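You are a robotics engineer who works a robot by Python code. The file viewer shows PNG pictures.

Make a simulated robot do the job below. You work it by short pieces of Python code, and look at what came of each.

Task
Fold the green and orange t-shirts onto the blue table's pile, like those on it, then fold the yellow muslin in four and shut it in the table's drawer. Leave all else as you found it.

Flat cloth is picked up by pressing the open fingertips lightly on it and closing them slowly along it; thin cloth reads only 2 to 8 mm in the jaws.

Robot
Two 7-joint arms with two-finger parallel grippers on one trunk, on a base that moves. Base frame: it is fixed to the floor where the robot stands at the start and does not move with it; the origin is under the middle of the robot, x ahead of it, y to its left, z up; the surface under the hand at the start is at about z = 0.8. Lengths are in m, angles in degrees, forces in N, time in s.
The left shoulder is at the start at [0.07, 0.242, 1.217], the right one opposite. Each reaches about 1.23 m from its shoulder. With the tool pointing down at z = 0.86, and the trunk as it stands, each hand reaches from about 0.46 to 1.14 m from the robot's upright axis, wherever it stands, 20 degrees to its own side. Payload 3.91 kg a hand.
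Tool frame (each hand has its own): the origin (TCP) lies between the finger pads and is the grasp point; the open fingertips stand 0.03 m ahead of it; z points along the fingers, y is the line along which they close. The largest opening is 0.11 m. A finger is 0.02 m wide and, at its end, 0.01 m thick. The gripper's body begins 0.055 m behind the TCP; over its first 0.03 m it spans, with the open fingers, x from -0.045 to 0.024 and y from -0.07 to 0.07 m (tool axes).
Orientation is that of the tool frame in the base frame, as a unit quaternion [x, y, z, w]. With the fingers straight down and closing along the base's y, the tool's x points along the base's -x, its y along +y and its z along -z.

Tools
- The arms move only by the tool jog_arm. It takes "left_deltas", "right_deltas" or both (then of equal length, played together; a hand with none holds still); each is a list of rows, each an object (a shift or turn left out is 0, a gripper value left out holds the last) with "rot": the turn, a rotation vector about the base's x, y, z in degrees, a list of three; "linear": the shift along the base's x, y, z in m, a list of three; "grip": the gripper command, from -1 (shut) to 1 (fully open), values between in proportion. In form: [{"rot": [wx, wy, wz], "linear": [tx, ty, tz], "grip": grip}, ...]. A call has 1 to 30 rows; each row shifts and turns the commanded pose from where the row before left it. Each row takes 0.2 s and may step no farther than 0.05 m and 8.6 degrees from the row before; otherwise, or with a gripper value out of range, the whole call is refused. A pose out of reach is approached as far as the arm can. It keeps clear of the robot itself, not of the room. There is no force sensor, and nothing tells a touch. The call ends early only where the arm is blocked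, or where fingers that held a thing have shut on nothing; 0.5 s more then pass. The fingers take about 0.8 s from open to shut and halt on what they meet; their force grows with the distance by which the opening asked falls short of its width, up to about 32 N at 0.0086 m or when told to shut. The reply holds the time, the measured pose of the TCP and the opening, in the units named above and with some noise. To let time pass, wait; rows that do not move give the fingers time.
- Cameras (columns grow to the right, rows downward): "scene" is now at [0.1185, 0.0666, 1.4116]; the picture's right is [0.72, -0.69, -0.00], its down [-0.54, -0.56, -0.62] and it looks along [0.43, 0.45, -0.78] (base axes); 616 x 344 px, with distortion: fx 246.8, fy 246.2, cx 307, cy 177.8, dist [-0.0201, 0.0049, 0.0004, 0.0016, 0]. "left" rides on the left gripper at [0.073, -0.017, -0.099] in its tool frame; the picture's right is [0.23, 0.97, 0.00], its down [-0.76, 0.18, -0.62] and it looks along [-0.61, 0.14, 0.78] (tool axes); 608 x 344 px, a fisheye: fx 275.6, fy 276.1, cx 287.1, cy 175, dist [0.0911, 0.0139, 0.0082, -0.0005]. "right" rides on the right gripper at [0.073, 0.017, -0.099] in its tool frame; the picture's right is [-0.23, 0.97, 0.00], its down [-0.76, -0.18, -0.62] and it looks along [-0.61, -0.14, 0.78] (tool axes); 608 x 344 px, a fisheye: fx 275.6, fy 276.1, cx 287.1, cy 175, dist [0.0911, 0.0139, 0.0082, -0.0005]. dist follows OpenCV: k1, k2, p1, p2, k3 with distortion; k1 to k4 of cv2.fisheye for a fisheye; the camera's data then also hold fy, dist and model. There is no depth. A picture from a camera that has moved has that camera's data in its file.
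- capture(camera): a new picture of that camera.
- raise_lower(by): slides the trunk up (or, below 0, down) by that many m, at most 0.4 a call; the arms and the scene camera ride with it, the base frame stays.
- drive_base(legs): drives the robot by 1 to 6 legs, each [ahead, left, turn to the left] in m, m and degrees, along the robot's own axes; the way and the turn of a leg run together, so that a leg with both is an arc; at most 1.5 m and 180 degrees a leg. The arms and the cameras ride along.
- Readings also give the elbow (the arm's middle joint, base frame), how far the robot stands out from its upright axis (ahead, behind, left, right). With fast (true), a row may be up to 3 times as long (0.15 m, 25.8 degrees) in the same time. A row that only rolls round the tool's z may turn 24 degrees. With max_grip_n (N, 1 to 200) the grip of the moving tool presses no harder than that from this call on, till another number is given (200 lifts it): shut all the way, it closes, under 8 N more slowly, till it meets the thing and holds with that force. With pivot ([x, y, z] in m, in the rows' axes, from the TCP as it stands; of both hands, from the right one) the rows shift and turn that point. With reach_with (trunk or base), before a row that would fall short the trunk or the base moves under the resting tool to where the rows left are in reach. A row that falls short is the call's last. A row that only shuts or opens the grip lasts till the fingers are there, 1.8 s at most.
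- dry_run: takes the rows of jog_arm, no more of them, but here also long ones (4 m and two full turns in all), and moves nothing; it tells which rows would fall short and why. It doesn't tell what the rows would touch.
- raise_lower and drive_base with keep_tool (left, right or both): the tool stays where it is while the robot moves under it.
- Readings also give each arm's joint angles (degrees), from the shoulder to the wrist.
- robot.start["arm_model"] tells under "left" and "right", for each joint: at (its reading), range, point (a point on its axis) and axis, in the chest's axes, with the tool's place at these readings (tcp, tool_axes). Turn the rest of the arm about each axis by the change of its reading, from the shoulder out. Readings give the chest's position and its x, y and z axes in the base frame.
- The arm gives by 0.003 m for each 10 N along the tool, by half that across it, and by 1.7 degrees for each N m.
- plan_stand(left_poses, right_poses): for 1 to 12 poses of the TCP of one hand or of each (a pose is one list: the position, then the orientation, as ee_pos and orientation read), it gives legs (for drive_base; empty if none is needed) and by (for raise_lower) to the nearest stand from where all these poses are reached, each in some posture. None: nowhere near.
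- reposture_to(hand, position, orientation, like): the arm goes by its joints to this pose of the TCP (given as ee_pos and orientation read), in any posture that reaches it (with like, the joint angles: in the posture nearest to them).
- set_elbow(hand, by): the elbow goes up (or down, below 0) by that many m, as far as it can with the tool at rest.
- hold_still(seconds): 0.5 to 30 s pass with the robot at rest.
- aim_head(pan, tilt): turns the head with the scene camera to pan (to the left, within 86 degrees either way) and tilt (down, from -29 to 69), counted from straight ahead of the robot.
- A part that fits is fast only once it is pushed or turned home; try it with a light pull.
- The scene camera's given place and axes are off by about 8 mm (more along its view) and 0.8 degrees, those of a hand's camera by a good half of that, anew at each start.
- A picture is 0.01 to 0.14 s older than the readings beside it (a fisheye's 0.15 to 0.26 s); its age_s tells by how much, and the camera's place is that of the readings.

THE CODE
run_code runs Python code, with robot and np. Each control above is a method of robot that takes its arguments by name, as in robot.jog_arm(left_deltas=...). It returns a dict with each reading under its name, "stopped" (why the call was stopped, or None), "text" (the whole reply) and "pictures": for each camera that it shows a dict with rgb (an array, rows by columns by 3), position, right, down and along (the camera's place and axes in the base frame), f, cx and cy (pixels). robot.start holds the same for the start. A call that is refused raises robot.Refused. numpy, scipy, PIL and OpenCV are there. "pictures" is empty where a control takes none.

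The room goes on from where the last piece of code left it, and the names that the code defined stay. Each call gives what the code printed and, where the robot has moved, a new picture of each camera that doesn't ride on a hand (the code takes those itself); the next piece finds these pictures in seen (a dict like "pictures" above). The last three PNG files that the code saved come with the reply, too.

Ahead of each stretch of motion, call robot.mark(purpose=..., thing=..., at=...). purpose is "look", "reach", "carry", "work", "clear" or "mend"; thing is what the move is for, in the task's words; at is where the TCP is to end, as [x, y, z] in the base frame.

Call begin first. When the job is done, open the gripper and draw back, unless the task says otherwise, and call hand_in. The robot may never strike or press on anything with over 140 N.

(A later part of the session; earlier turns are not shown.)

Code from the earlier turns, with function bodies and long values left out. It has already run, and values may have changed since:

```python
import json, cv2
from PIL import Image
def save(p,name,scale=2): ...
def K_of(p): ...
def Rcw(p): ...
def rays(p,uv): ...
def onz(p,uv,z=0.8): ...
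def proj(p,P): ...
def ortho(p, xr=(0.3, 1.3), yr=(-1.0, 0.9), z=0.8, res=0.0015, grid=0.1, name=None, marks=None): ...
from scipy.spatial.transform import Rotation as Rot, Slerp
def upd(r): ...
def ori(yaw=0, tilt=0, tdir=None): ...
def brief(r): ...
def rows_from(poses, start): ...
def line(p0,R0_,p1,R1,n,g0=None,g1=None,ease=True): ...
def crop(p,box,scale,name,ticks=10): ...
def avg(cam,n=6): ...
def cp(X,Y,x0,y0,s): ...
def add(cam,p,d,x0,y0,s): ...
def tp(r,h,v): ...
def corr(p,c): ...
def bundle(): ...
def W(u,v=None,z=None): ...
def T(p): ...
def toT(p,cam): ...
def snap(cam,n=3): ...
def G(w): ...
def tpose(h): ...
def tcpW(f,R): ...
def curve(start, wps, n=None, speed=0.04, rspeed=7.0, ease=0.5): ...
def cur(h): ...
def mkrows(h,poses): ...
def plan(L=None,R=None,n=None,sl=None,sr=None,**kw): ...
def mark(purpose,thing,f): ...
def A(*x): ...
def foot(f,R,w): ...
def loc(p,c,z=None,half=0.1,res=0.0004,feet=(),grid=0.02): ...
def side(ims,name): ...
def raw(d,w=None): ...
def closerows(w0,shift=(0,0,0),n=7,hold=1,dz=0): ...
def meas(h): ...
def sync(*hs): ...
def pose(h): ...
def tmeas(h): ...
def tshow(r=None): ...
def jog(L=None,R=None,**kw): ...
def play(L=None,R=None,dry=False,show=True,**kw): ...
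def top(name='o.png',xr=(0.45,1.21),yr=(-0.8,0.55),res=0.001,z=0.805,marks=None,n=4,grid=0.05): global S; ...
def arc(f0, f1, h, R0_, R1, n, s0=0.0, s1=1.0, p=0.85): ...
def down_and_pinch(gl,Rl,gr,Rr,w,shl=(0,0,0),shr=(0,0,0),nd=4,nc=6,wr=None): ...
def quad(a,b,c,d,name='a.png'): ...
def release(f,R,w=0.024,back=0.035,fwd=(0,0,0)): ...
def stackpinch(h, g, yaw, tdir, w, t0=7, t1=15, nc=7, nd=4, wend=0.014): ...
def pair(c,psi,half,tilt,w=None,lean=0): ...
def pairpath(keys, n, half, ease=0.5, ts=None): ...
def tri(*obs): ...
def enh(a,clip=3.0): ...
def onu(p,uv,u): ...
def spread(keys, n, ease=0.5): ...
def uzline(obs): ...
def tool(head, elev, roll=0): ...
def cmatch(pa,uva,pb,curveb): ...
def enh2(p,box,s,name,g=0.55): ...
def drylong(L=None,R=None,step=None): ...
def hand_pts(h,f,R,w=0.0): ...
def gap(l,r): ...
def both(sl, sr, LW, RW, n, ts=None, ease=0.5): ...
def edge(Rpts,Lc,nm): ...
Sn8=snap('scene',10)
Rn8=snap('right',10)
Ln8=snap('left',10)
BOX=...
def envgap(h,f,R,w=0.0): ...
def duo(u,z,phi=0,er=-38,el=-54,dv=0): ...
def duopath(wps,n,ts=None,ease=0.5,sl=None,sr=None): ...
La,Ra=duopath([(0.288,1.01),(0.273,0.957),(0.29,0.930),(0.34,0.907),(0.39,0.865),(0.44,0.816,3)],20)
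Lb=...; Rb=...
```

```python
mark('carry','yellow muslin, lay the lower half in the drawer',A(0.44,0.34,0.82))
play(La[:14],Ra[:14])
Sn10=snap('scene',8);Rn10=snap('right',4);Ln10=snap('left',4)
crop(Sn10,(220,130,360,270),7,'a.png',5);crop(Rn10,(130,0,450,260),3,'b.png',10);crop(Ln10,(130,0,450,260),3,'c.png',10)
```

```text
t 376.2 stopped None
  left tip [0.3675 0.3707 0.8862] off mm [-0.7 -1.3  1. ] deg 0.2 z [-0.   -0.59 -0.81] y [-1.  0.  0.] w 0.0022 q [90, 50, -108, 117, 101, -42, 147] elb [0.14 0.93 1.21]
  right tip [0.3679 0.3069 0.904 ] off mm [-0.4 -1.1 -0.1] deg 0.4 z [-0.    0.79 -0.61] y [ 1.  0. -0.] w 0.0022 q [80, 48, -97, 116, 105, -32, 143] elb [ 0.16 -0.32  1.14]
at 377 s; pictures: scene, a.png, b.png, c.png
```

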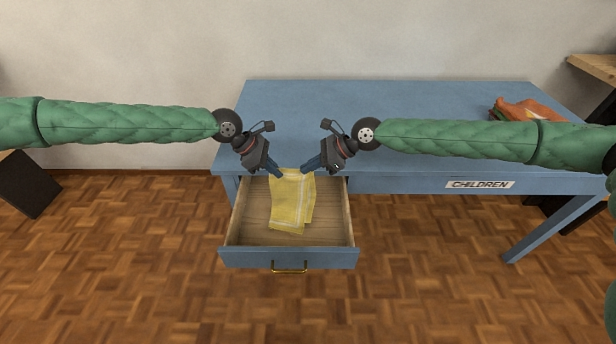

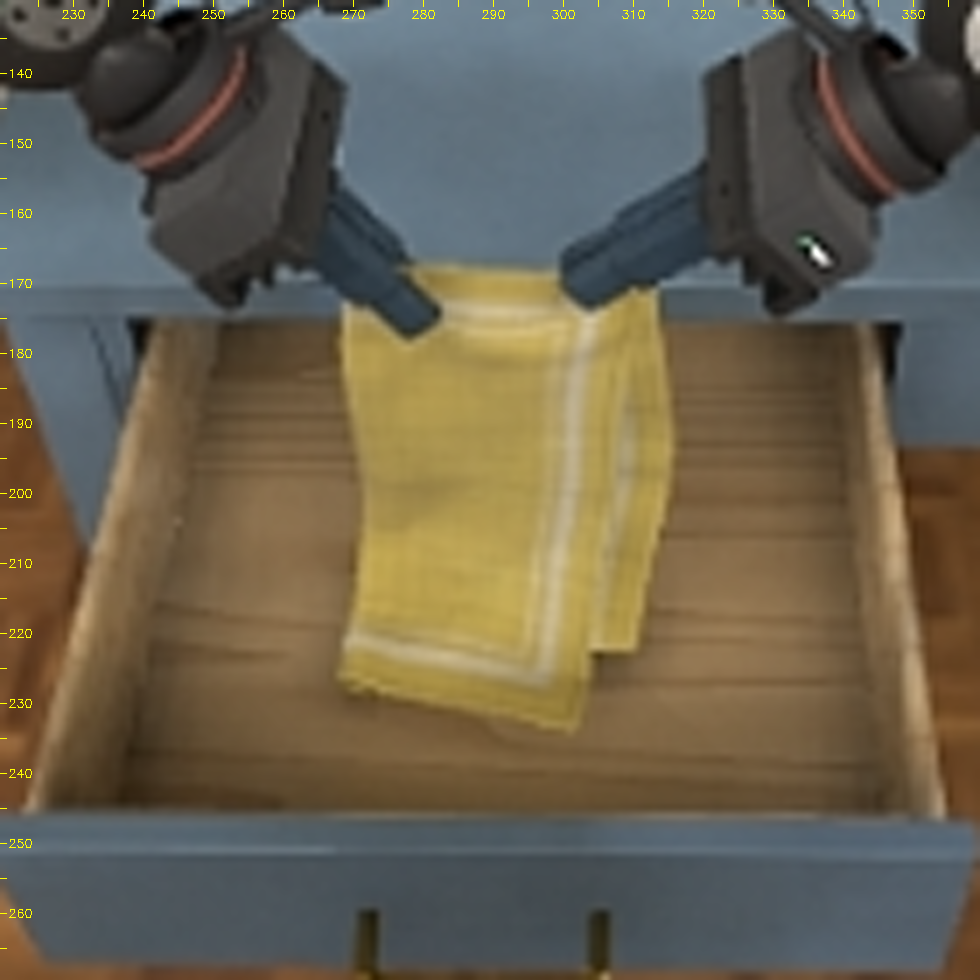

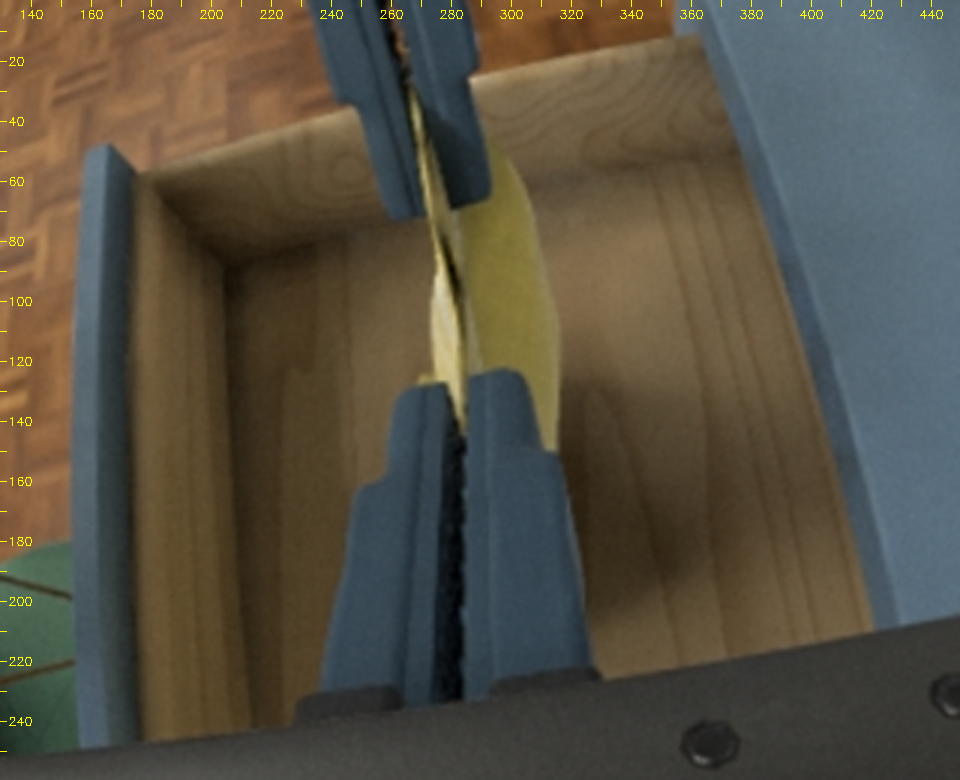

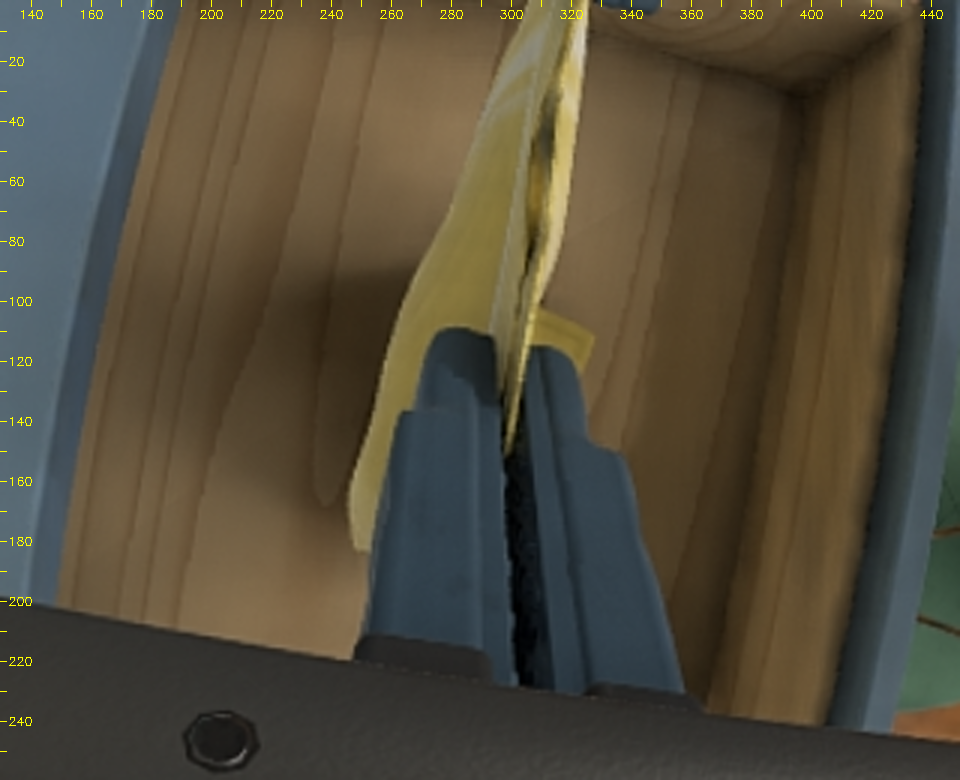

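```python
print([onz(Sn10,[uv],0.669)[0].round(3) for uv in [(302,234),(268,227),(310.5,222.5)]])
def duo(u,z,phi=0,er=-12,el=-54,dv=0):
    Q=Rot.from_euler('y',-phi,degrees=True)
    fl=A(u,0.372+dv,z);k=(er+12)/(-26.)
    return (fl,Q*tool(-90,el,180),None),(fl+Q.apply([0,-0.062-0.002*k,0.021-0.002*k]),Q*tool(90,er,180),None)
Lc,Rc=duopath([(0.335,0.935,0,-26),(0.28,0.975,0,-12)],8)
print([round(gap(a,b),3) for a,b in zip(Lc,Rc)])
if play(Lc,Rc,dry=True):
    mark('mend','yellow muslin, let the layers hang together',A(0.28,0.34,0.985))
    play(Lc,Rc);robot.hold_still(seconds=0.8)
    Sn11=snap('scene',8);Rn11=snap('right',4);Ln11=snap('left',4)
    crop(Sn11,(230,140,350,260),8,'a.png',5);crop(Rn11,(130,0,450,260),3,'b.png',10);crop(Ln11,(130,0,450,260),3,'c.png',10)
```

```text
[array([0.293, 0.307, 0.669]), array([0.32 , 0.429, 0.669]), array([0.34 , 0.278, 0.669])]
[0.053, 0.054, 0.054, 0.055, 0.055, 0.056, 0.056, 0.056]
dry 8 every row is in reach
t 379.4 stopped None
  left tip [0.2791 0.3717 0.9763] off mm [-0.9 -0.3  1.3] deg 0.1 z [-0.   -0.59 -0.81] y [-1.  0.  0.] w 0.0022 q [98, 55, -107, 130, 99, -45, 158] elb [0.1  0.96 1.25]
  right tip [0.2798 0.3093 0.9971] off mm [-0.2 -0.7  1.1] deg 0.3 z [ 0.    0.98 -0.21] y [ 1. -0. -0.] w 0.0022 q [61, 55, -78, 128, 126, -22, 122] elb [ 0.08 -0.37  1.06]
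at 381 s; pictures: scene, a.png, b.png, c.png
```

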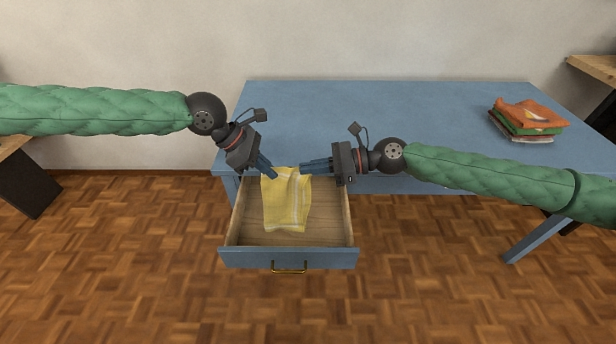

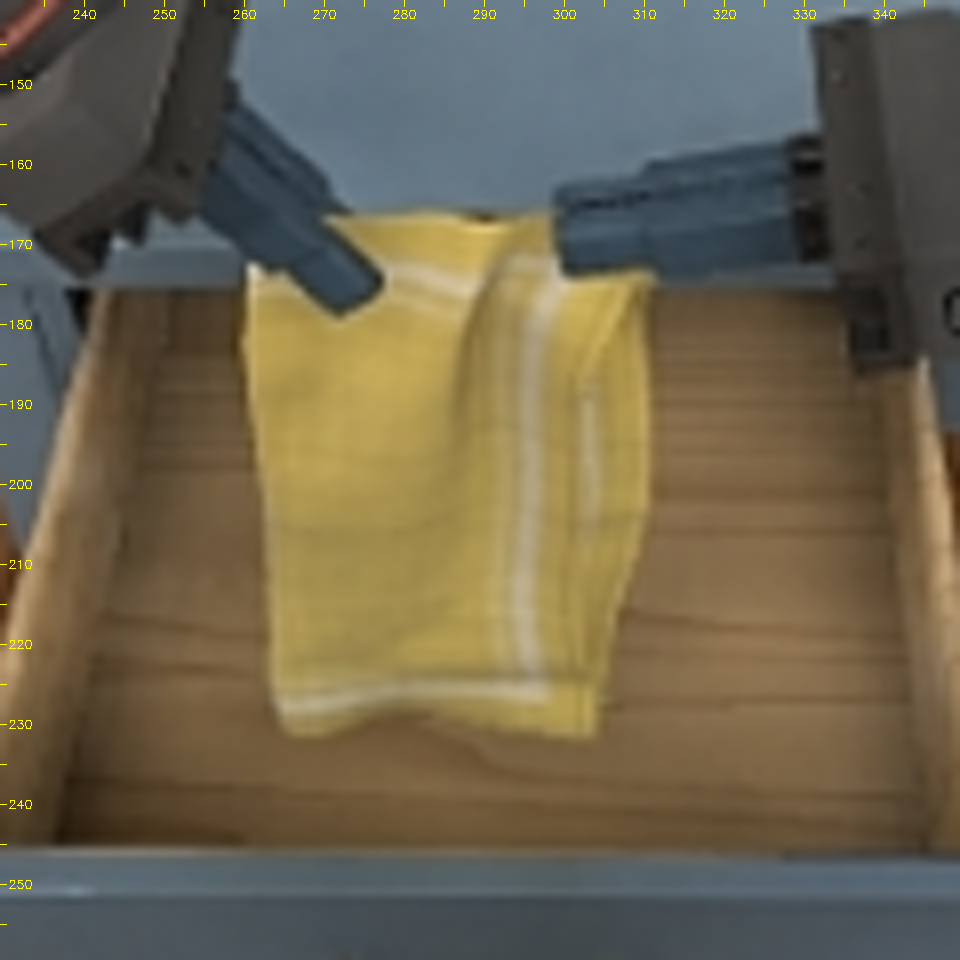

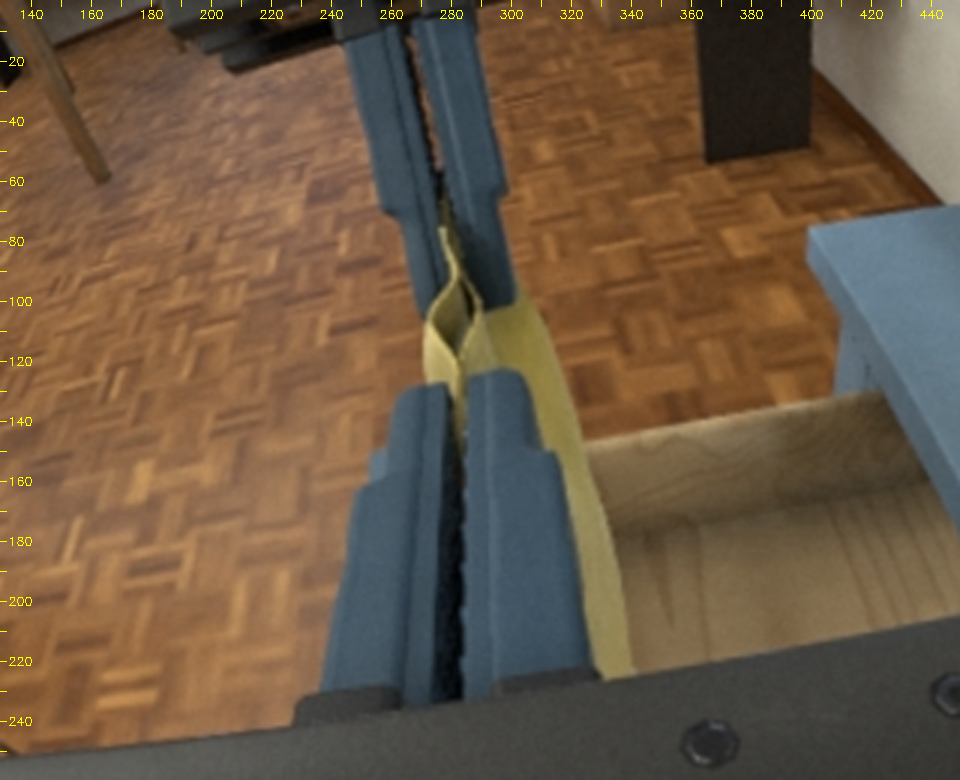

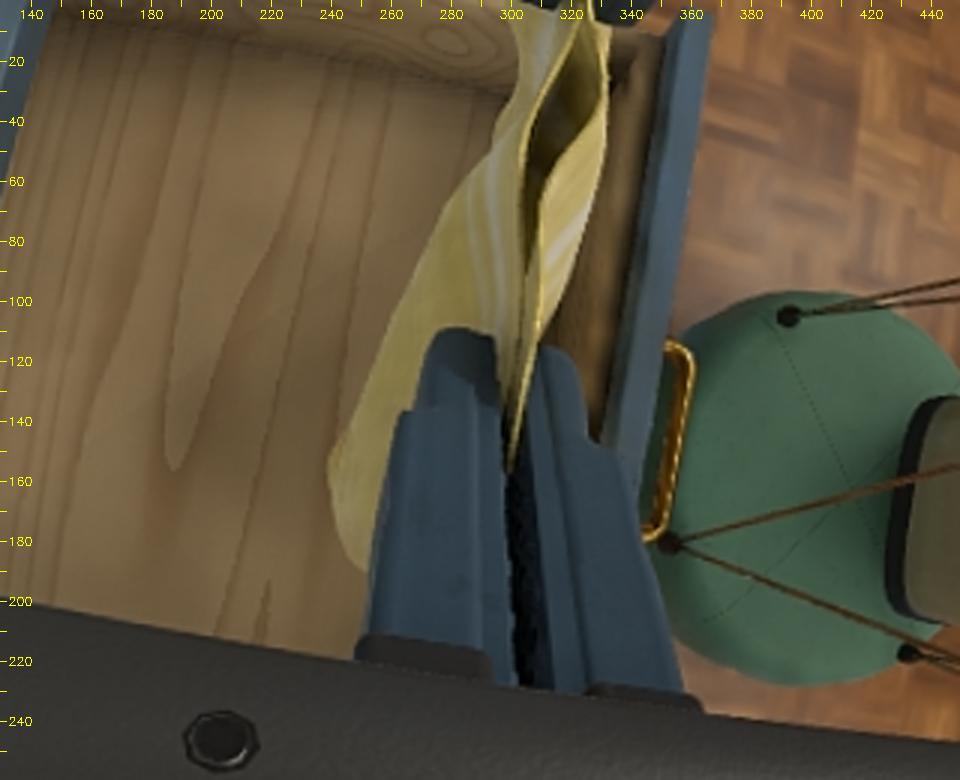

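```python
Sn11=snap('scene',24);Ln11=snap('left',8);Rn11=snap('right',8)
a=Sn11['rgb'].astype(float);b=cv2.GaussianBlur(a,(0,0),1.2);a=np.clip(a+1.2*(a-b),0,255).astype(np.uint8)
crop(a,(252,160,322,240),13,'a.png',5)
enh2(Ln11,(220,0,350,220),5,'b.png',0.7)
enh2(Rn11,(250,60,360,240),5,'c.png',0.7)
print(proj(Ln11,[(0.28,0.30,0.71),(0.31,0.30,0.71),(0.28,0.42,0.71),(0.31,0.42,0.71),(0.31,0.28,0.85)]).round(0))
print(proj(Rn11,[(0.28,0.30,0.71),(0.31,0.30,0.71),(0.28,0.42,0.71),(0.31,0.42,0.71),(0.31,0.42,0.85)]).round(0))
print(onz(Sn11,[(304,232),(266,231),(304,226)],0.71).round(3))
```

```text
[[273. 101.]
 [253.  97.]
 [258. 180.]
 [238. 177.]
 [259.  47.]]
[[334. 294.]
 [355. 290.]
 [324. 220.]
 [342. 217.]
 [334. 159.]]
[[0.277 0.3   0.71 ]
 [0.28  0.427 0.71 ]
 [0.3   0.3   0.71 ]]
at 381 s; pictures: a.png, b.png, c.png
```

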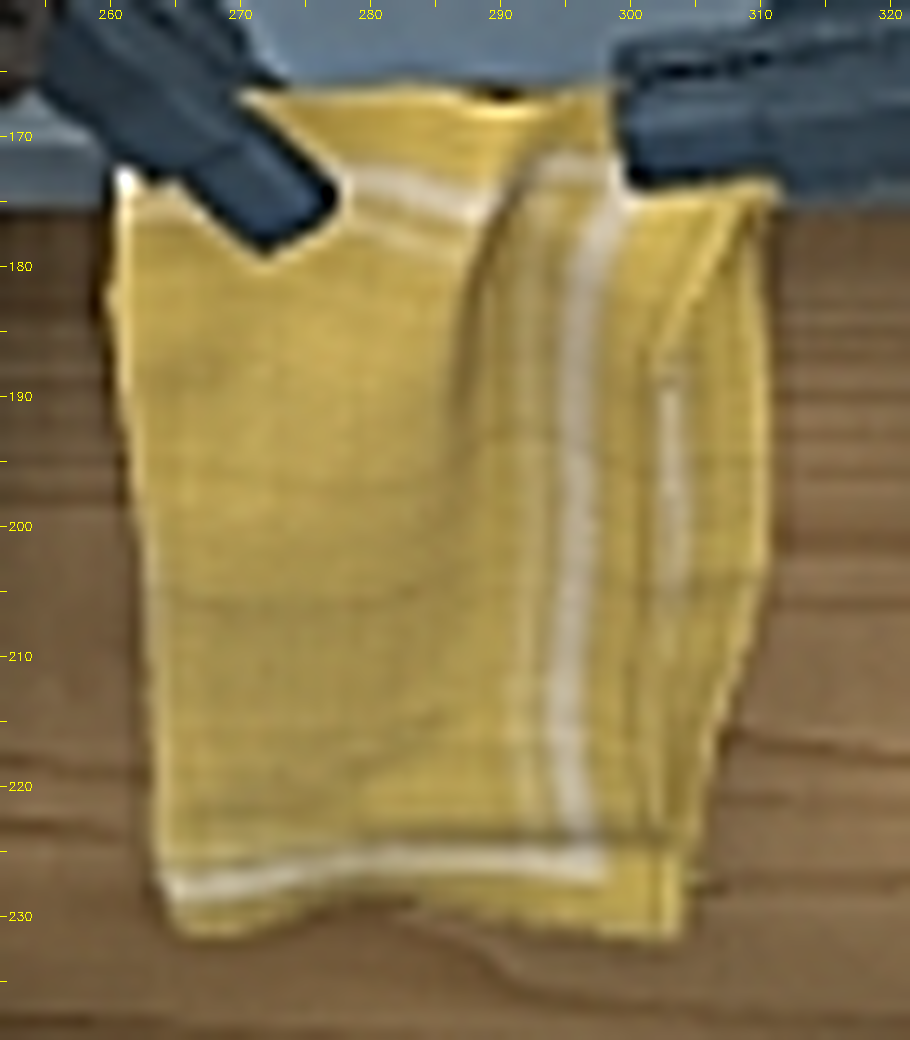

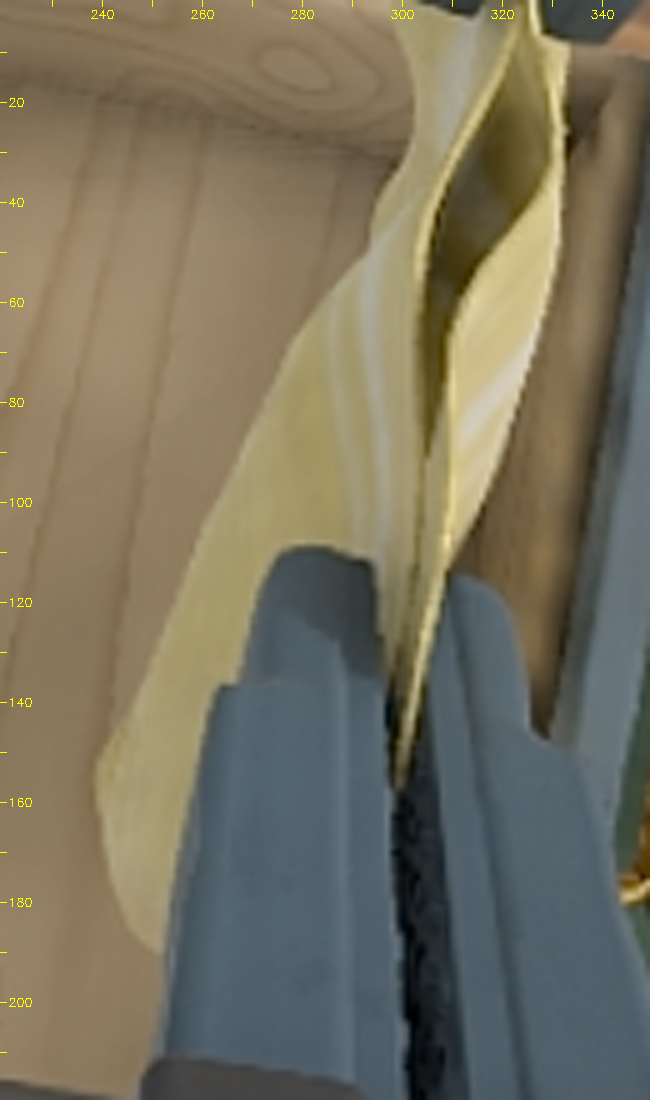

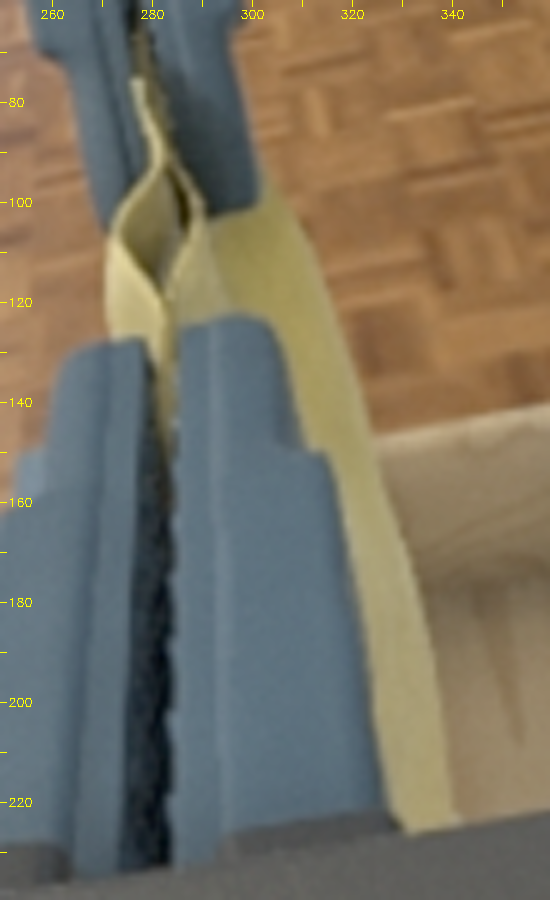

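```python
def duo(u,z,phi=0,er=-12,el=-54,dv=0):
    Q=Rot.from_euler('y',-phi,degrees=True)
    fl=A(u,0.372+dv,z);k=(er+12)/(-26.)
    return (fl,Q*tool(-90,el,180),None),(fl+Q.apply([0,-0.0645,0.021-0.002*k]),Q*tool(90,er,180),None)
Ld,Rd=duopath([(0.25,0.955),(0.275,0.924),(0.35,0.893),(0.44,0.868)],16)
print([(envgap('left',*a[:2])[0],envgap('right',*b[:2])[0]) for a,b in zip(Ld,Rd)][::3])
if play(Ld,Rd,dry=True):
    mark('carry','yellow muslin, lay the lower half in the drawer',A(0.44,0.34,0.875))
    play(Ld,Rd)
    Sn12=snap('scene',12);Rn12=snap('right',4);Ln12=snap('left',4)
    crop(Sn12,(235,140,345,250),9,'a.png',5);crop(Rn12,(130,0,450,260),3,'b.png',10);crop(Ln12,(130,0,450,260),3,'c.png',10)
```

```text
[(0.202, 0.195), (0.174, 0.169), (0.163, 0.141), (0.142, 0.101), (0.095, 0.071), (0.064, 0.061)]
dry 16 every row is in reach
t 384.7 stopped None
  left tip [0.4385 0.3712 0.8688] off mm [-1.5 -0.8  0.8] deg 0.1 z [-0.   -0.59 -0.81] y [-1.  0.  0.] w 0.0022 q [88, 46, -106, 107, 107, -44, 139] elb [0.17 0.91 1.2 ]
  right tip [0.4401 0.3065 0.8895] off mm [ 0.1 -1.   0.5] deg 0.3 z [-0.    0.98 -0.21] y [ 1.    0.   -0.01] w 0.0022 q [52, 44, -70, 102, 135, -37, 103] elb [ 0.11 -0.3   0.98]
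at 385 s; pictures: scene, a.png, b.png, c.png
```

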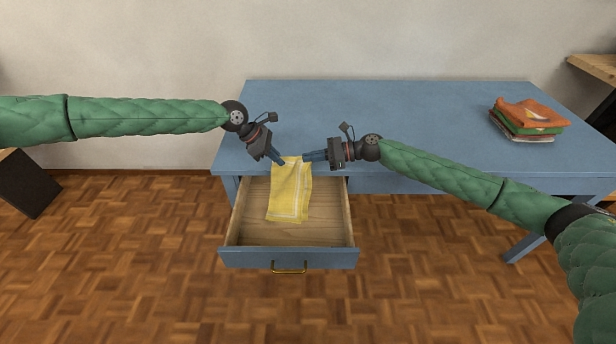

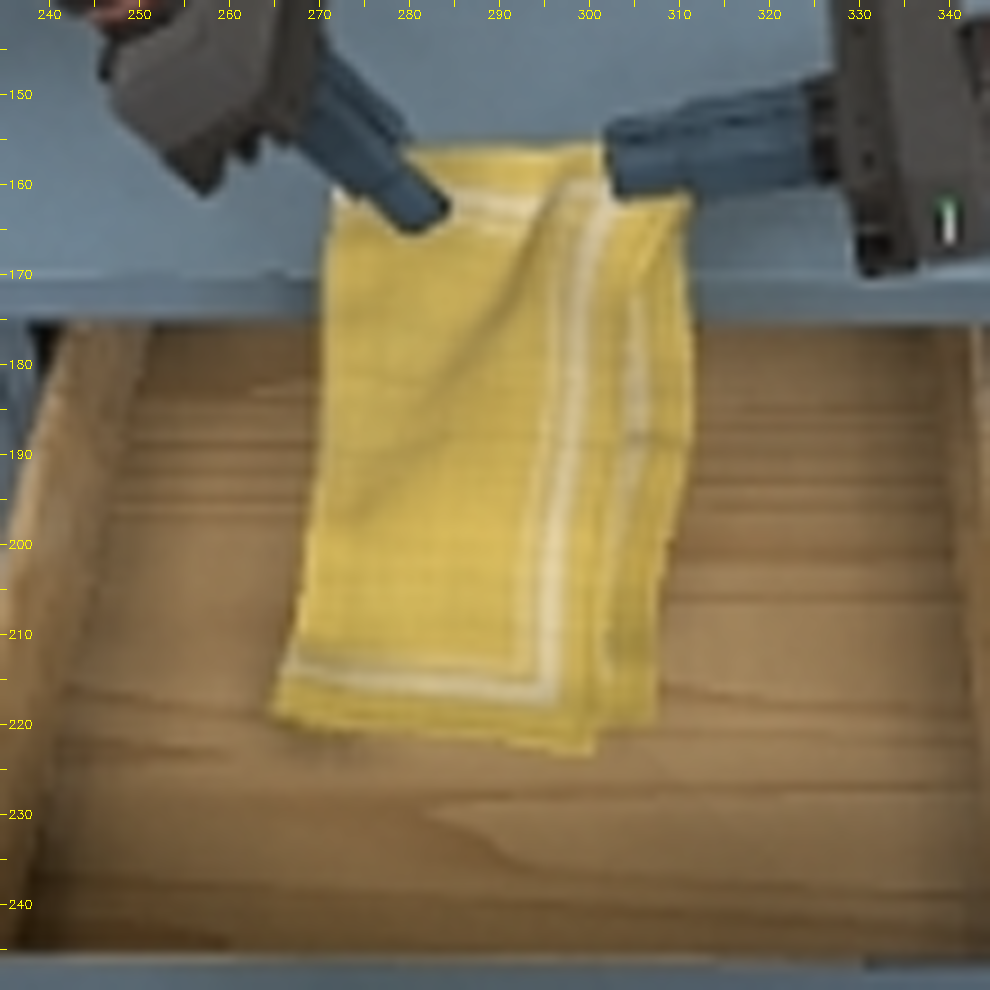

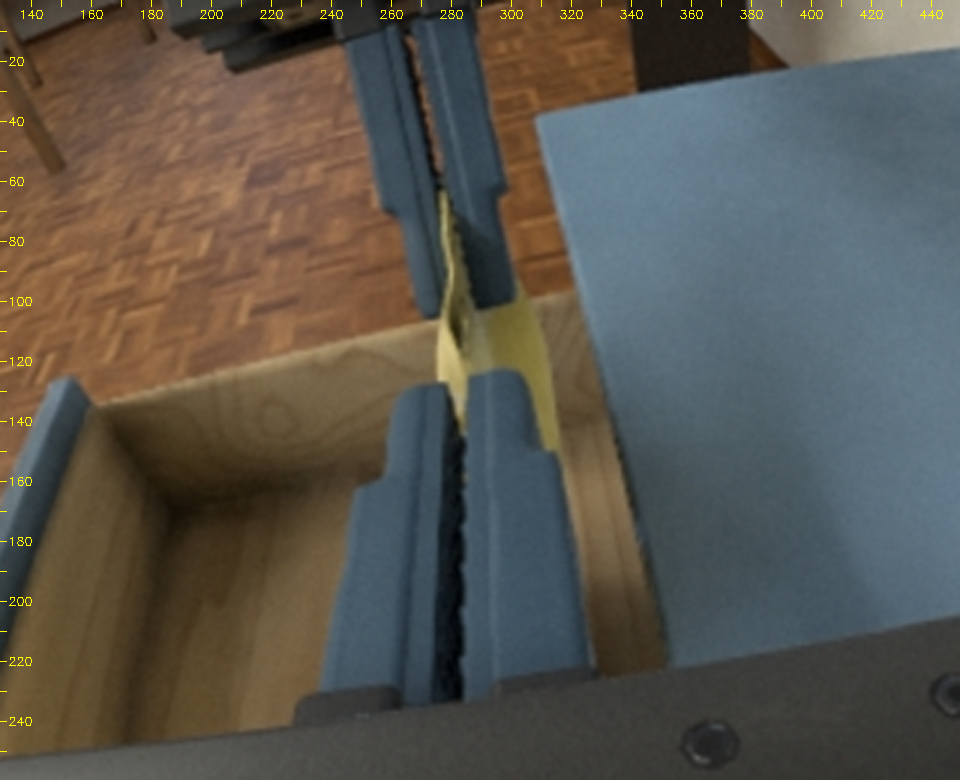

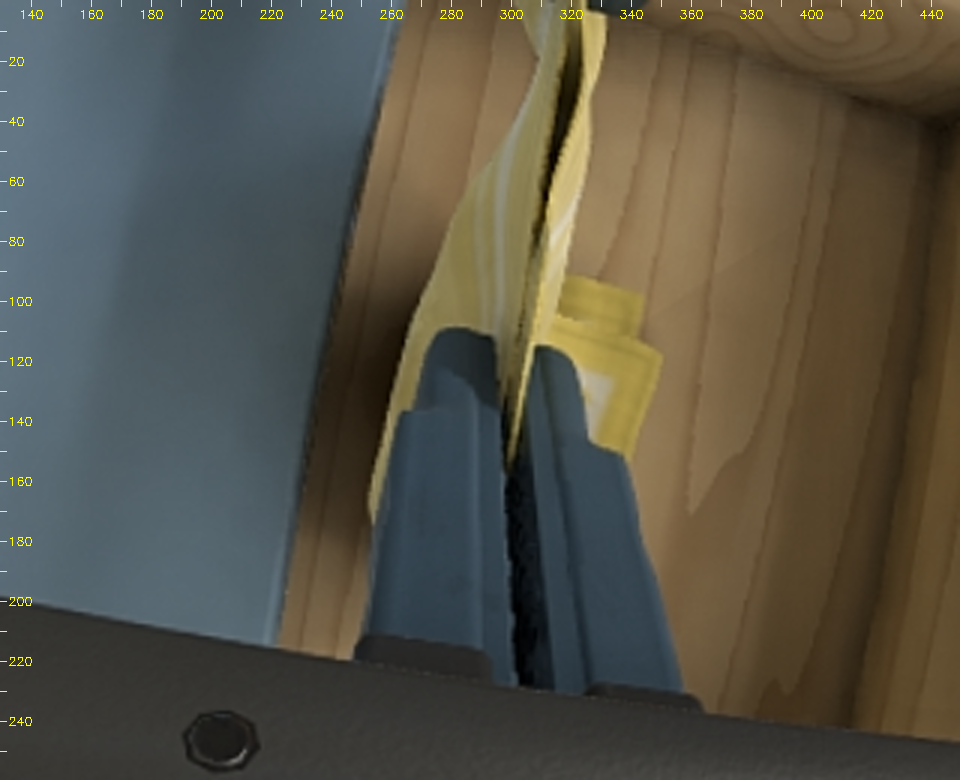

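```python
print([onz(Sn12,[uv],0.669)[0].round(3) for uv in [(300.5,223.5),(264.5,219),(307.5,220),(283,221)]],onz(Ln12,[(350,118),(344,98)],0.669).round(3))
def duo(u,z,phi=0,er=-12,dv=0,yaw=0,el=-54):
    Q=Rot.from_euler('z',yaw,degrees=True)*Rot.from_euler('y',-phi,degrees=True)
    fl=A(u,0.372+dv,z);k=(er+12)/(-26.)
    return (fl,Q*tool(-90,el,180),None),(fl+Q.apply([0,-0.0645,0.021-0.002*k]),Q*tool(90,er,180),None)
wp=[(0.445,0.822,8,-28,0.004,-1),(0.437,0.78,20,-39,0.010,-2),(0.418,0.738,28,-44,0.018,-3),(0.392,0.703,30,-45,0.024,-4)]
Le,Re=duopath(wp,14)
fin=duo(0.380,0.684,30,-45,0.026,-4)
for a,b in list(zip(Le,Re))+[fin]: print(a[0].round(3),envgap('left',*a[:2]),envgap('right',*b[:2]),round(gap(a,b),3))
play(Le+[fin[0]],Re+[fin[1]],dry=True)
```

```text
[array([0.336, 0.313, 0.669]), array([0.354, 0.446, 0.669]), array([0.351, 0.288, 0.669]), array([0.346, 0.377, 0.669])] [[0.34  0.314 0.669]
 [0.353 0.29  0.669]]
[0.442 0.373 0.858] (0.054, 0.185) (0.057, 0.19) 0.058
[0.444 0.374 0.846] (0.043, 0.173) (0.053, 0.182) 0.057
[0.445 0.375 0.834] (0.032, 0.161) (0.048, 0.174) 0.056
[0.445 0.376 0.821] (0.022, 0.147) (0.037, 0.164) 0.055
[0.444 0.378 0.807] (0.018, 0.133) (0.028, 0.149) 0.054
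[0.441 0.38  0.793] (0.021, 0.118) (0.028, 0.134) 0.054
[0.437 0.382 0.78 ] (0.024, 0.104) (0.031, 0.12) 0.053
[0.432 0.385 0.766] (0.024, 0.09) (0.025, 0.106) 0.053
[0.426 0.387 0.753] (0.016, 0.077) (0.021, 0.092) 0.052
[0.419 0.39  0.74 ] (0.011, 0.064) (0.023, 0.079) 0.052
[0.413 0.392 0.729] (0.014, 0.053) (0.03, 0.068) 0.052
[0.406 0.393 0.719] (0.021, 0.043) (0.038, 0.058) 0.052
[0.399 0.395 0.711] (0.016, 0.034) (0.046, 0.049) 0.052
[0.392 0.396 0.703] (0.014, 0.026) (0.042, 0.041) 0.052
[0.38  0.398 0.684] (0.009, 0.007) (0.029, 0.022) 0.052
dry 15 every row is in reach
at 385 s; pictures: scene
```

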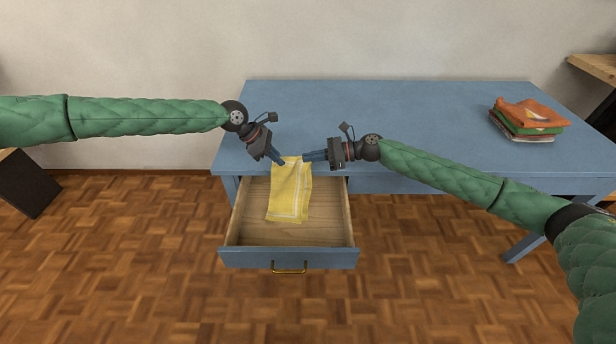

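```python
wp=[(0.443,0.824,8,-28,0.004,-1,-56),(0.431,0.78,20,-39,0.010,-2,-60),(0.409,0.738,28,-44,0.017,-2,-62),(0.390,0.706,30,-45,0.022,-3,-62)]
Le,Re=duopath(wp,14)
fin=duo(0.380,0.684,30,-45,0.024,-3,-62)
cl=[(envgap('left',*a[:2])[0],envgap('right',*b[:2])[0],round(gap(a,b),3)) for a,b in list(zip(Le,Re))+[fin]];print(cl)
if min(min(c) for c in cl)>0.018 and play(Le+[fin[0]],Re+[fin[1]],dry=True):
    mark('work','yellow muslin, second fold in the drawer',A(0.38,0.365,0.69))
    play(Le,Re)
    Sn13=snap('scene',12);Rn13=snap('right',4);Ln13=snap('left',4)
    crop(Sn13,(235,150,345,260),9,'a.png',5);crop(Rn13,(80,0,500,260),2,'b.png',10);crop(Ln13,(80,0,500,260),2,'c.png',10)
```

```text
[(0.054, 0.057, 0.058), (0.044, 0.054, 0.057), (0.034, 0.049, 0.056), (0.025, 0.039, 0.055), (0.021, 0.032, 0.054), (0.025, 0.032, 0.054), (0.03, 0.034, 0.053), (0.035, 0.029, 0.053), (0.032, 0.025, 0.052), (0.029, 0.027, 0.052), (0.03, 0.033, 0.052), (0.034, 0.04, 0.052), (0.035, 0.047, 0.052), (0.03, 0.042, 0.052), (0.027, 0.028, 0.052)]
dry 15 every row is in reach
t 387.9 stopped None
  left tip [0.3881 0.3939 0.7075] off mm [-1.9 -0.1  1.5] deg 0.5 z [ 0.41 -0.5  -0.77] y [-0.87  0.05 -0.49] w 0.0022 q [60, 50, -93, 115, 41, -38, 160] elb [0.09 0.94 1.03]
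  right tip [0.3772 0.3303 0.7226] off mm [-0.2  0.3  0.6] deg 0.4 z [ 0.39  0.69 -0.61] y [ 0.87 -0.05  0.5 ] w 0.0022 q [46, 42, -78, 113, 39, -34, 158] elb [ 0.09 -0.28  0.93]
at 388 s; pictures: scene, a.png, b.png, c.png
```

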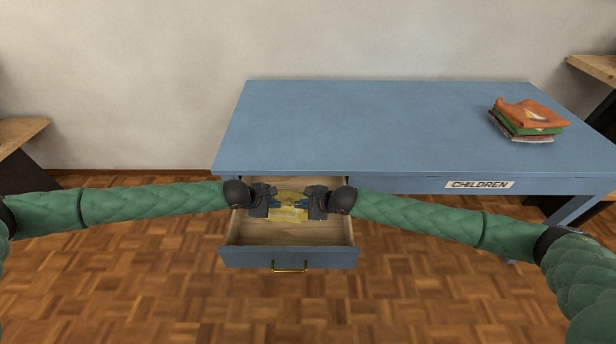

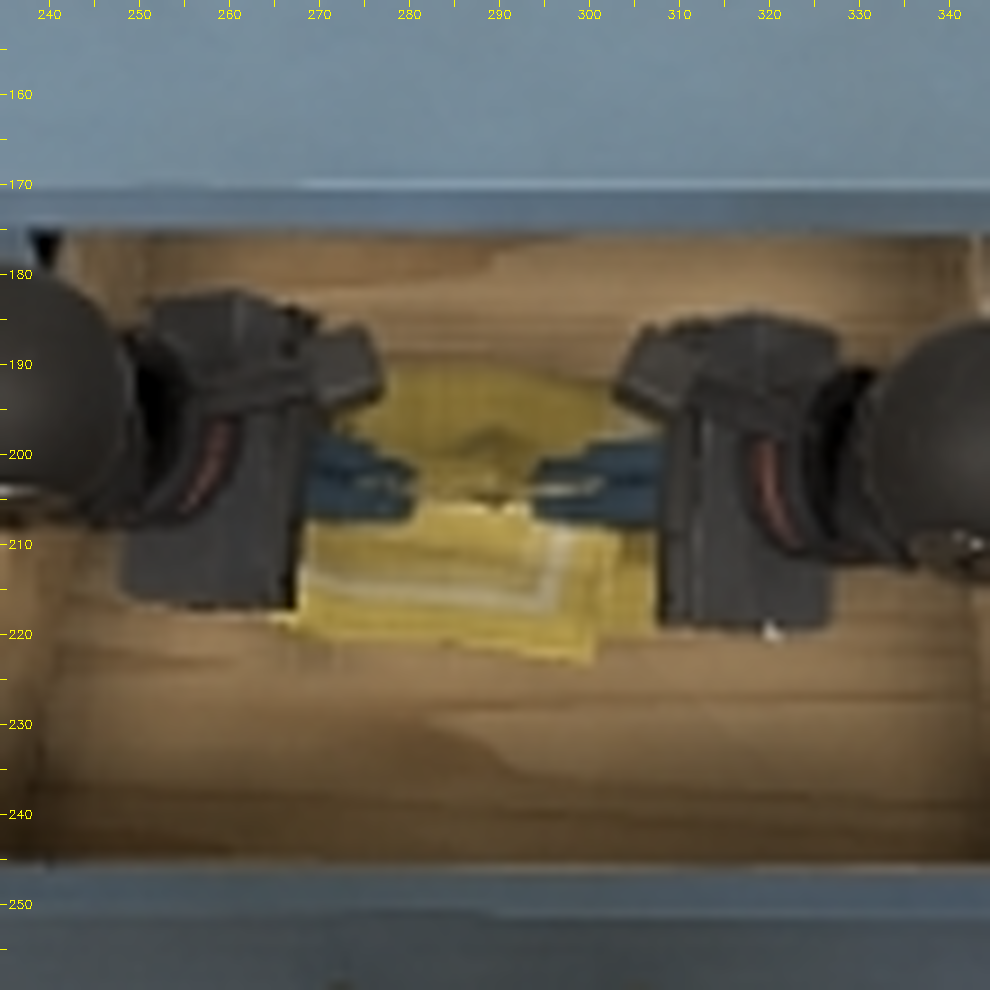

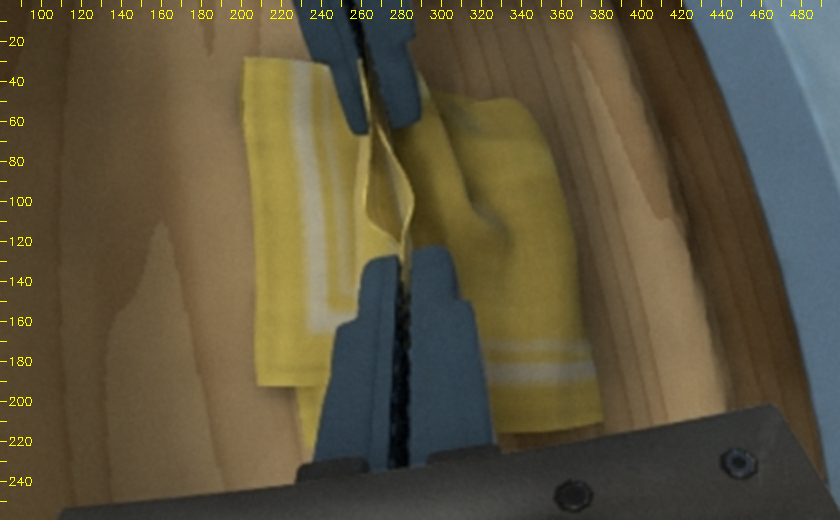

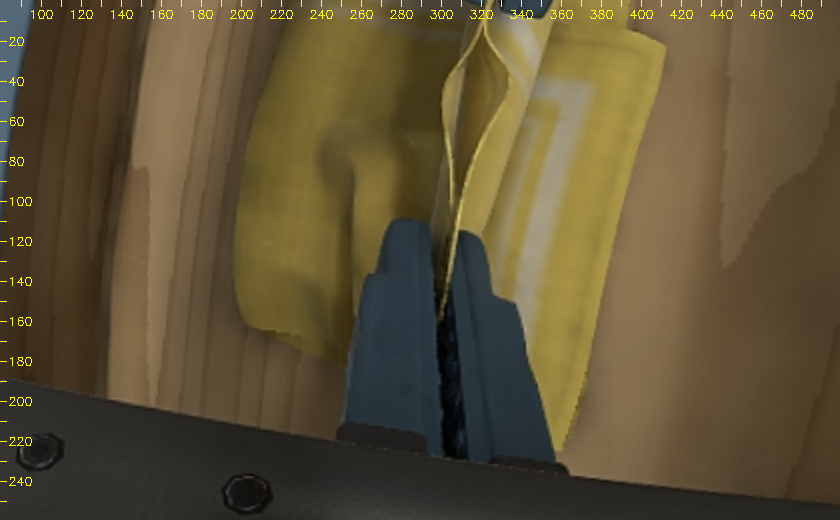

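```python
print('fold R',onz(Rn13,[(340,50),(358,80),(367,130),(380,210)],0.68).round(3))
print('fold L',onz(Ln13,[(203,160),(197,120),(205,60),(222,10)],0.68).round(3))
print('free R',onz(Rn13,[(202,28),(207,100),(208,192)],0.672).round(3),'L',onz(Ln13,[(412,23),(385,120),(360,222)],0.672).round(3))
print(tri((Rn13,(208,192)),(Ln13,(412,23))),tri((Rn13,(202,28)),(Sn13,(264.5,219))),tri((Rn13,(340,50)),(Ln13,(203,160))))
print('side',onz(Rn13,[(290,42),(320,48),(330,215),(378,210)],0.685).round(3))
```

```text
fold R [[0.469 0.42  0.68 ]
 [0.478 0.389 0.68 ]
 [0.472 0.342 0.68 ]
 [0.466 0.275 0.68 ]]
fold L [[0.466 0.425 0.68 ]
 [0.476 0.396 0.68 ]
 [0.477 0.351 0.68 ]
 [0.469 0.312 0.68 ]]
free R [[0.35  0.446 0.672]
 [0.346 0.381 0.672]
 [0.337 0.315 0.672]] L [[0.337 0.319 0.672]
 [0.345 0.379 0.672]
 [0.348 0.442 0.672]]
(array([0.3372, 0.3154, 0.6646]), [0.0, 0.0]) (array([0.3504, 0.445 , 0.6735]), [0.4, 0.4]) (array([0.4755, 0.4266, 0.6698]), [1.2, 1.2])
side [[0.417 0.422 0.685]
 [0.444 0.417 0.685]
 [0.416 0.282 0.685]
 [0.46  0.276 0.685]]
at 388 s; pictures: none, as the robot has not moved
```

```python
fa,fb=duo(0.380,0.686,32,-45,0.027,-3,-62)
fb=(fb[0]+A(0,-0.004,-0.003),fb[1],None)
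Lf,Rf=both(cur('left'),cur('right'),[fa],[fb],4)
def rel(f,R,sv):
    ps=[(f+A(0,0,0.004),R,0.014),(f+A(-0.002,0,0.009),R,0.028),(f+A(-0.004,0,0.010),R,0.028)]
    f1=ps[-1][0];d=A(-0.55,0.3*sv,0.78)
    ps+=[(f1+d*k,R,0.028) for k in (0.010,0.026,0.048,0.075)]
    ps+=[(f1+d*0.075+A(-0.008*i,0.012*sv*i,0.022*i),R,0.028) for i in (1,2)]
    return ps
Lf+=rel(fa[0],fa[1],1);Rf+=rel(fb[0],fb[1],-1)
cl=[(envgap('left',*a[:2],a[2] or 0),envgap('right',*b[:2],b[2] or 0),round(gap(a,b),3)) for a,b in zip(Lf,Rf)]
for c in cl: print(c)
if min(min(c[0][0],c[1][0]) for c in cl)>0.015 and play(Lf,Rf,dry=True):
    play(Lf[:4],Rf[:4],show=False)
    mark('clear','yellow muslin',(Lf[-1][0]+Rf[-1][0])/2)
    play(Lf[4:],Rf[4:])
    Sn14=snap('scene',12);Rn14=snap('right',4);Ln14=snap('left',4)
    crop(Sn14,(235,150,345,260),9,'a.png',5);crop(Rn14,(80,0,500,260),2,'b.png',10);crop(Ln14,(80,0,500,260),2,'c.png',10)
```

```text
((0.028, 0.026), (0.038, 0.039), 0.052)
((0.026, 0.02), (0.034, 0.033), 0.053)
((0.025, 0.015), (0.029, 0.025), 0.054)
((0.024, 0.01), (0.024, 0.02), 0.054)
((0.024, 0.011), (0.027, 0.021), 0.054)
((0.024, 0.012), (0.032, 0.022), 0.054)
((0.024, 0.013), (0.033, 0.023), 0.054)
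((0.021, 0.021), (0.034, 0.031), 0.06)
((0.022, 0.033), (0.031, 0.044), 0.069)
((0.017, 0.05), (0.029, 0.061), 0.082)
((0.023, 0.071), (0.026, 0.082), 0.097)
((0.03, 0.093), (0.032, 0.104), 0.121)
((0.05, 0.115), (0.041, 0.126), 0.145)
dry 13 every row is in reach
t 391.4 stopped None
  left tip [0.3176 0.4455 0.7998] off mm [-1.1 -0.   1.3] deg 0.3 z [ 0.44 -0.49 -0.75] y [-0.85  0.05 -0.53] w 0.0283 q [55, 62, -83, 130, 42, -44, 157] elb [0.   1.   1.06]
  right tip [0.3051 0.2844 0.8123] off mm [-0.5 -0.2  1.2] deg 0.4 z [ 0.41  0.68 -0.6 ] y [ 0.85 -0.05  0.53] w 0.0283 q [35, 48, -64, 129, 39, -45, 155] elb [ 0.01 -0.33  0.91]
at 391 s; pictures: scene, a.png, b.png, c.png
```

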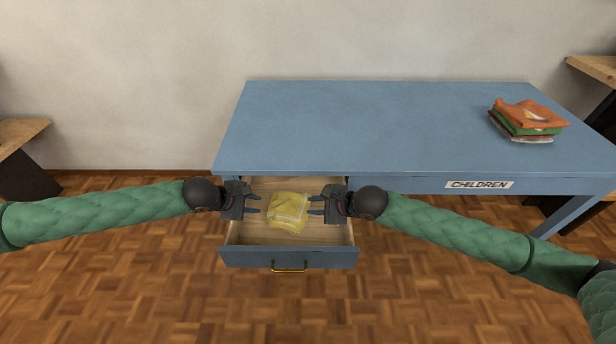

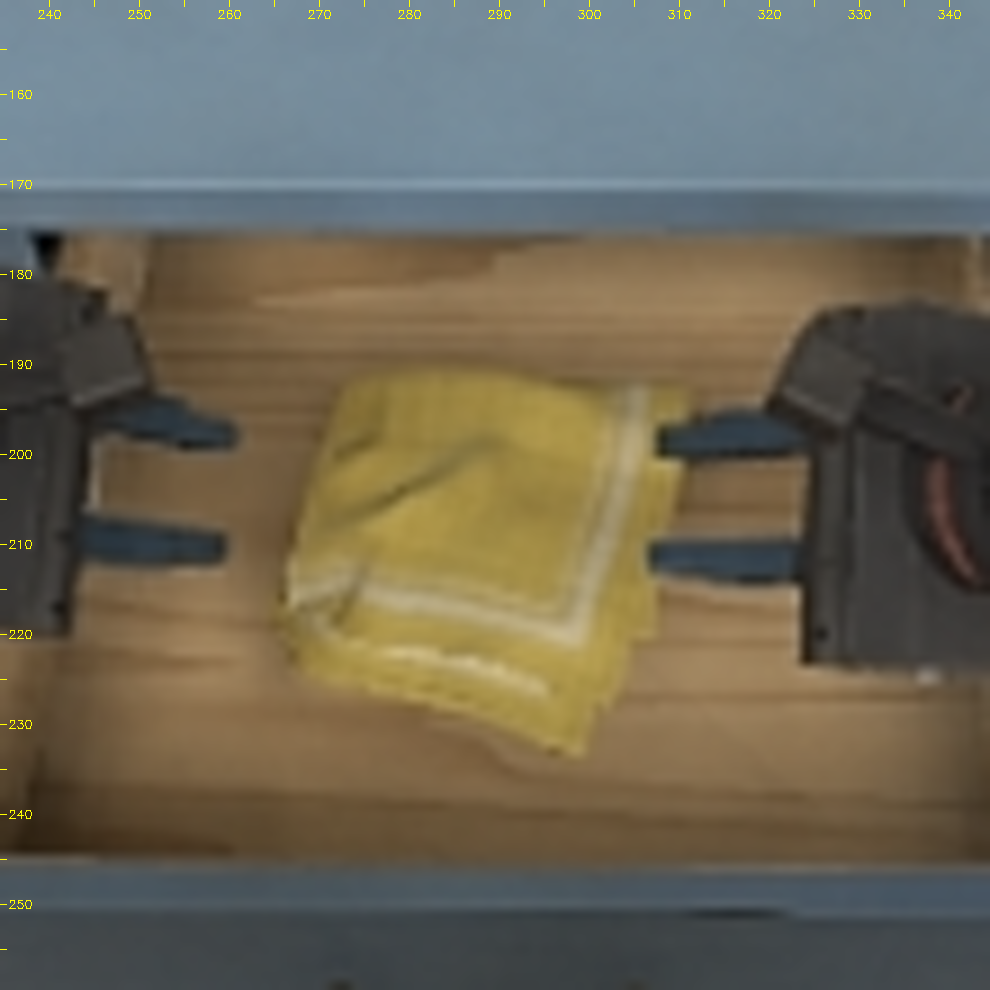

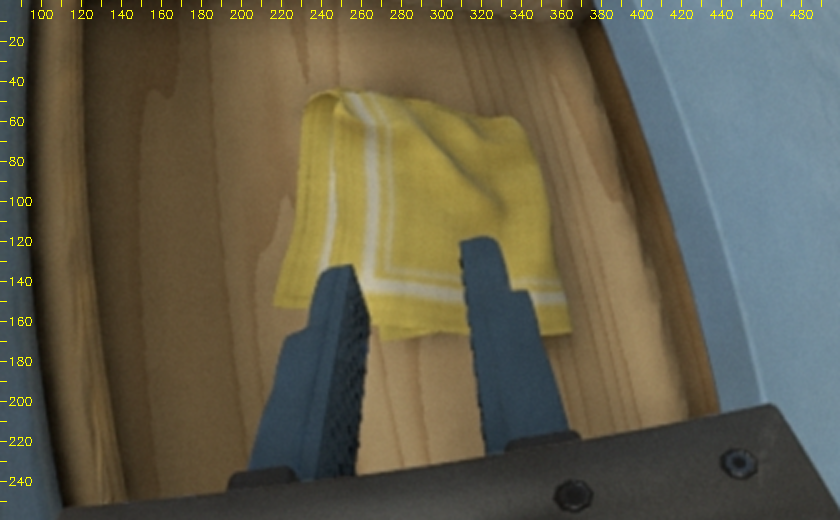

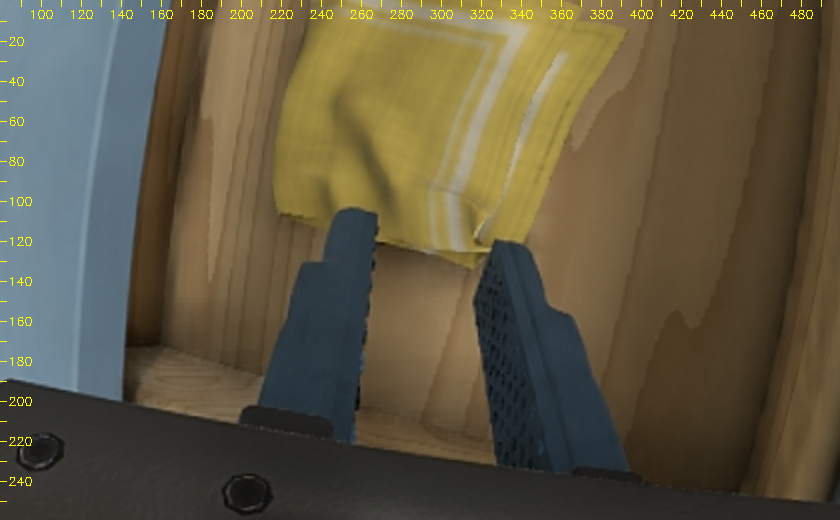

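```python
Sn14=snap('scene',16);Rn14=snap('right',12);Ln14=snap('left',12)
def orth(p,z,name,ur=(0.25,0.53),vr=(0.23,0.49),res=0.0003,sh=1.0):
    U=np.arange(ur[1],ur[0],-res);V=np.arange(vr[1],vr[0],-res)
    uu,vv=np.meshgrid(U,V,indexing='ij');uv=proj(p,np.c_[uu.ravel(),vv.ravel(),np.full(uu.size,z)]).astype(np.float32)
    a=p['rgb'].astype(np.float32);b=cv2.GaussianBlur(a,(0,0),1.2);a=np.clip(a+sh*(a-b),0,255);a=(255*(a/255)**0.75).astype(np.uint8)
    im=cv2.remap(a,uv[:,0].reshape(uu.shape),uv[:,1].reshape(uu.shape),cv2.INTER_CUBIC)
    for u in np.arange(np.ceil(ur[0]/0.02)*0.02,ur[1],0.02):
        r=int((ur[1]-u)/res);cv2.line(im,(0,r),(12,r),(255,255,255),1);cv2.putText(im,'%.2f'%u,(14,r+4),0,0.4,(255,255,255),1)
    for v in np.arange(np.ceil(vr[0]/0.02)*0.02,vr[1],0.02):
        c=int((vr[1]-v)/res);cv2.line(im,(c,0),(c,12),(255,255,255),1);cv2.putText(im,'%.2f'%v,(c-14,24),0,0.4,(255,255,255),1)
    Image.fromarray(im).save(name);return im
orth(Sn14,0.672,'a.png');orth(Rn14,0.672,'b.png');orth(Ln14,0.672,'c.png')
```

```text
at 391 s; pictures: a.png, b.png, c.png
```

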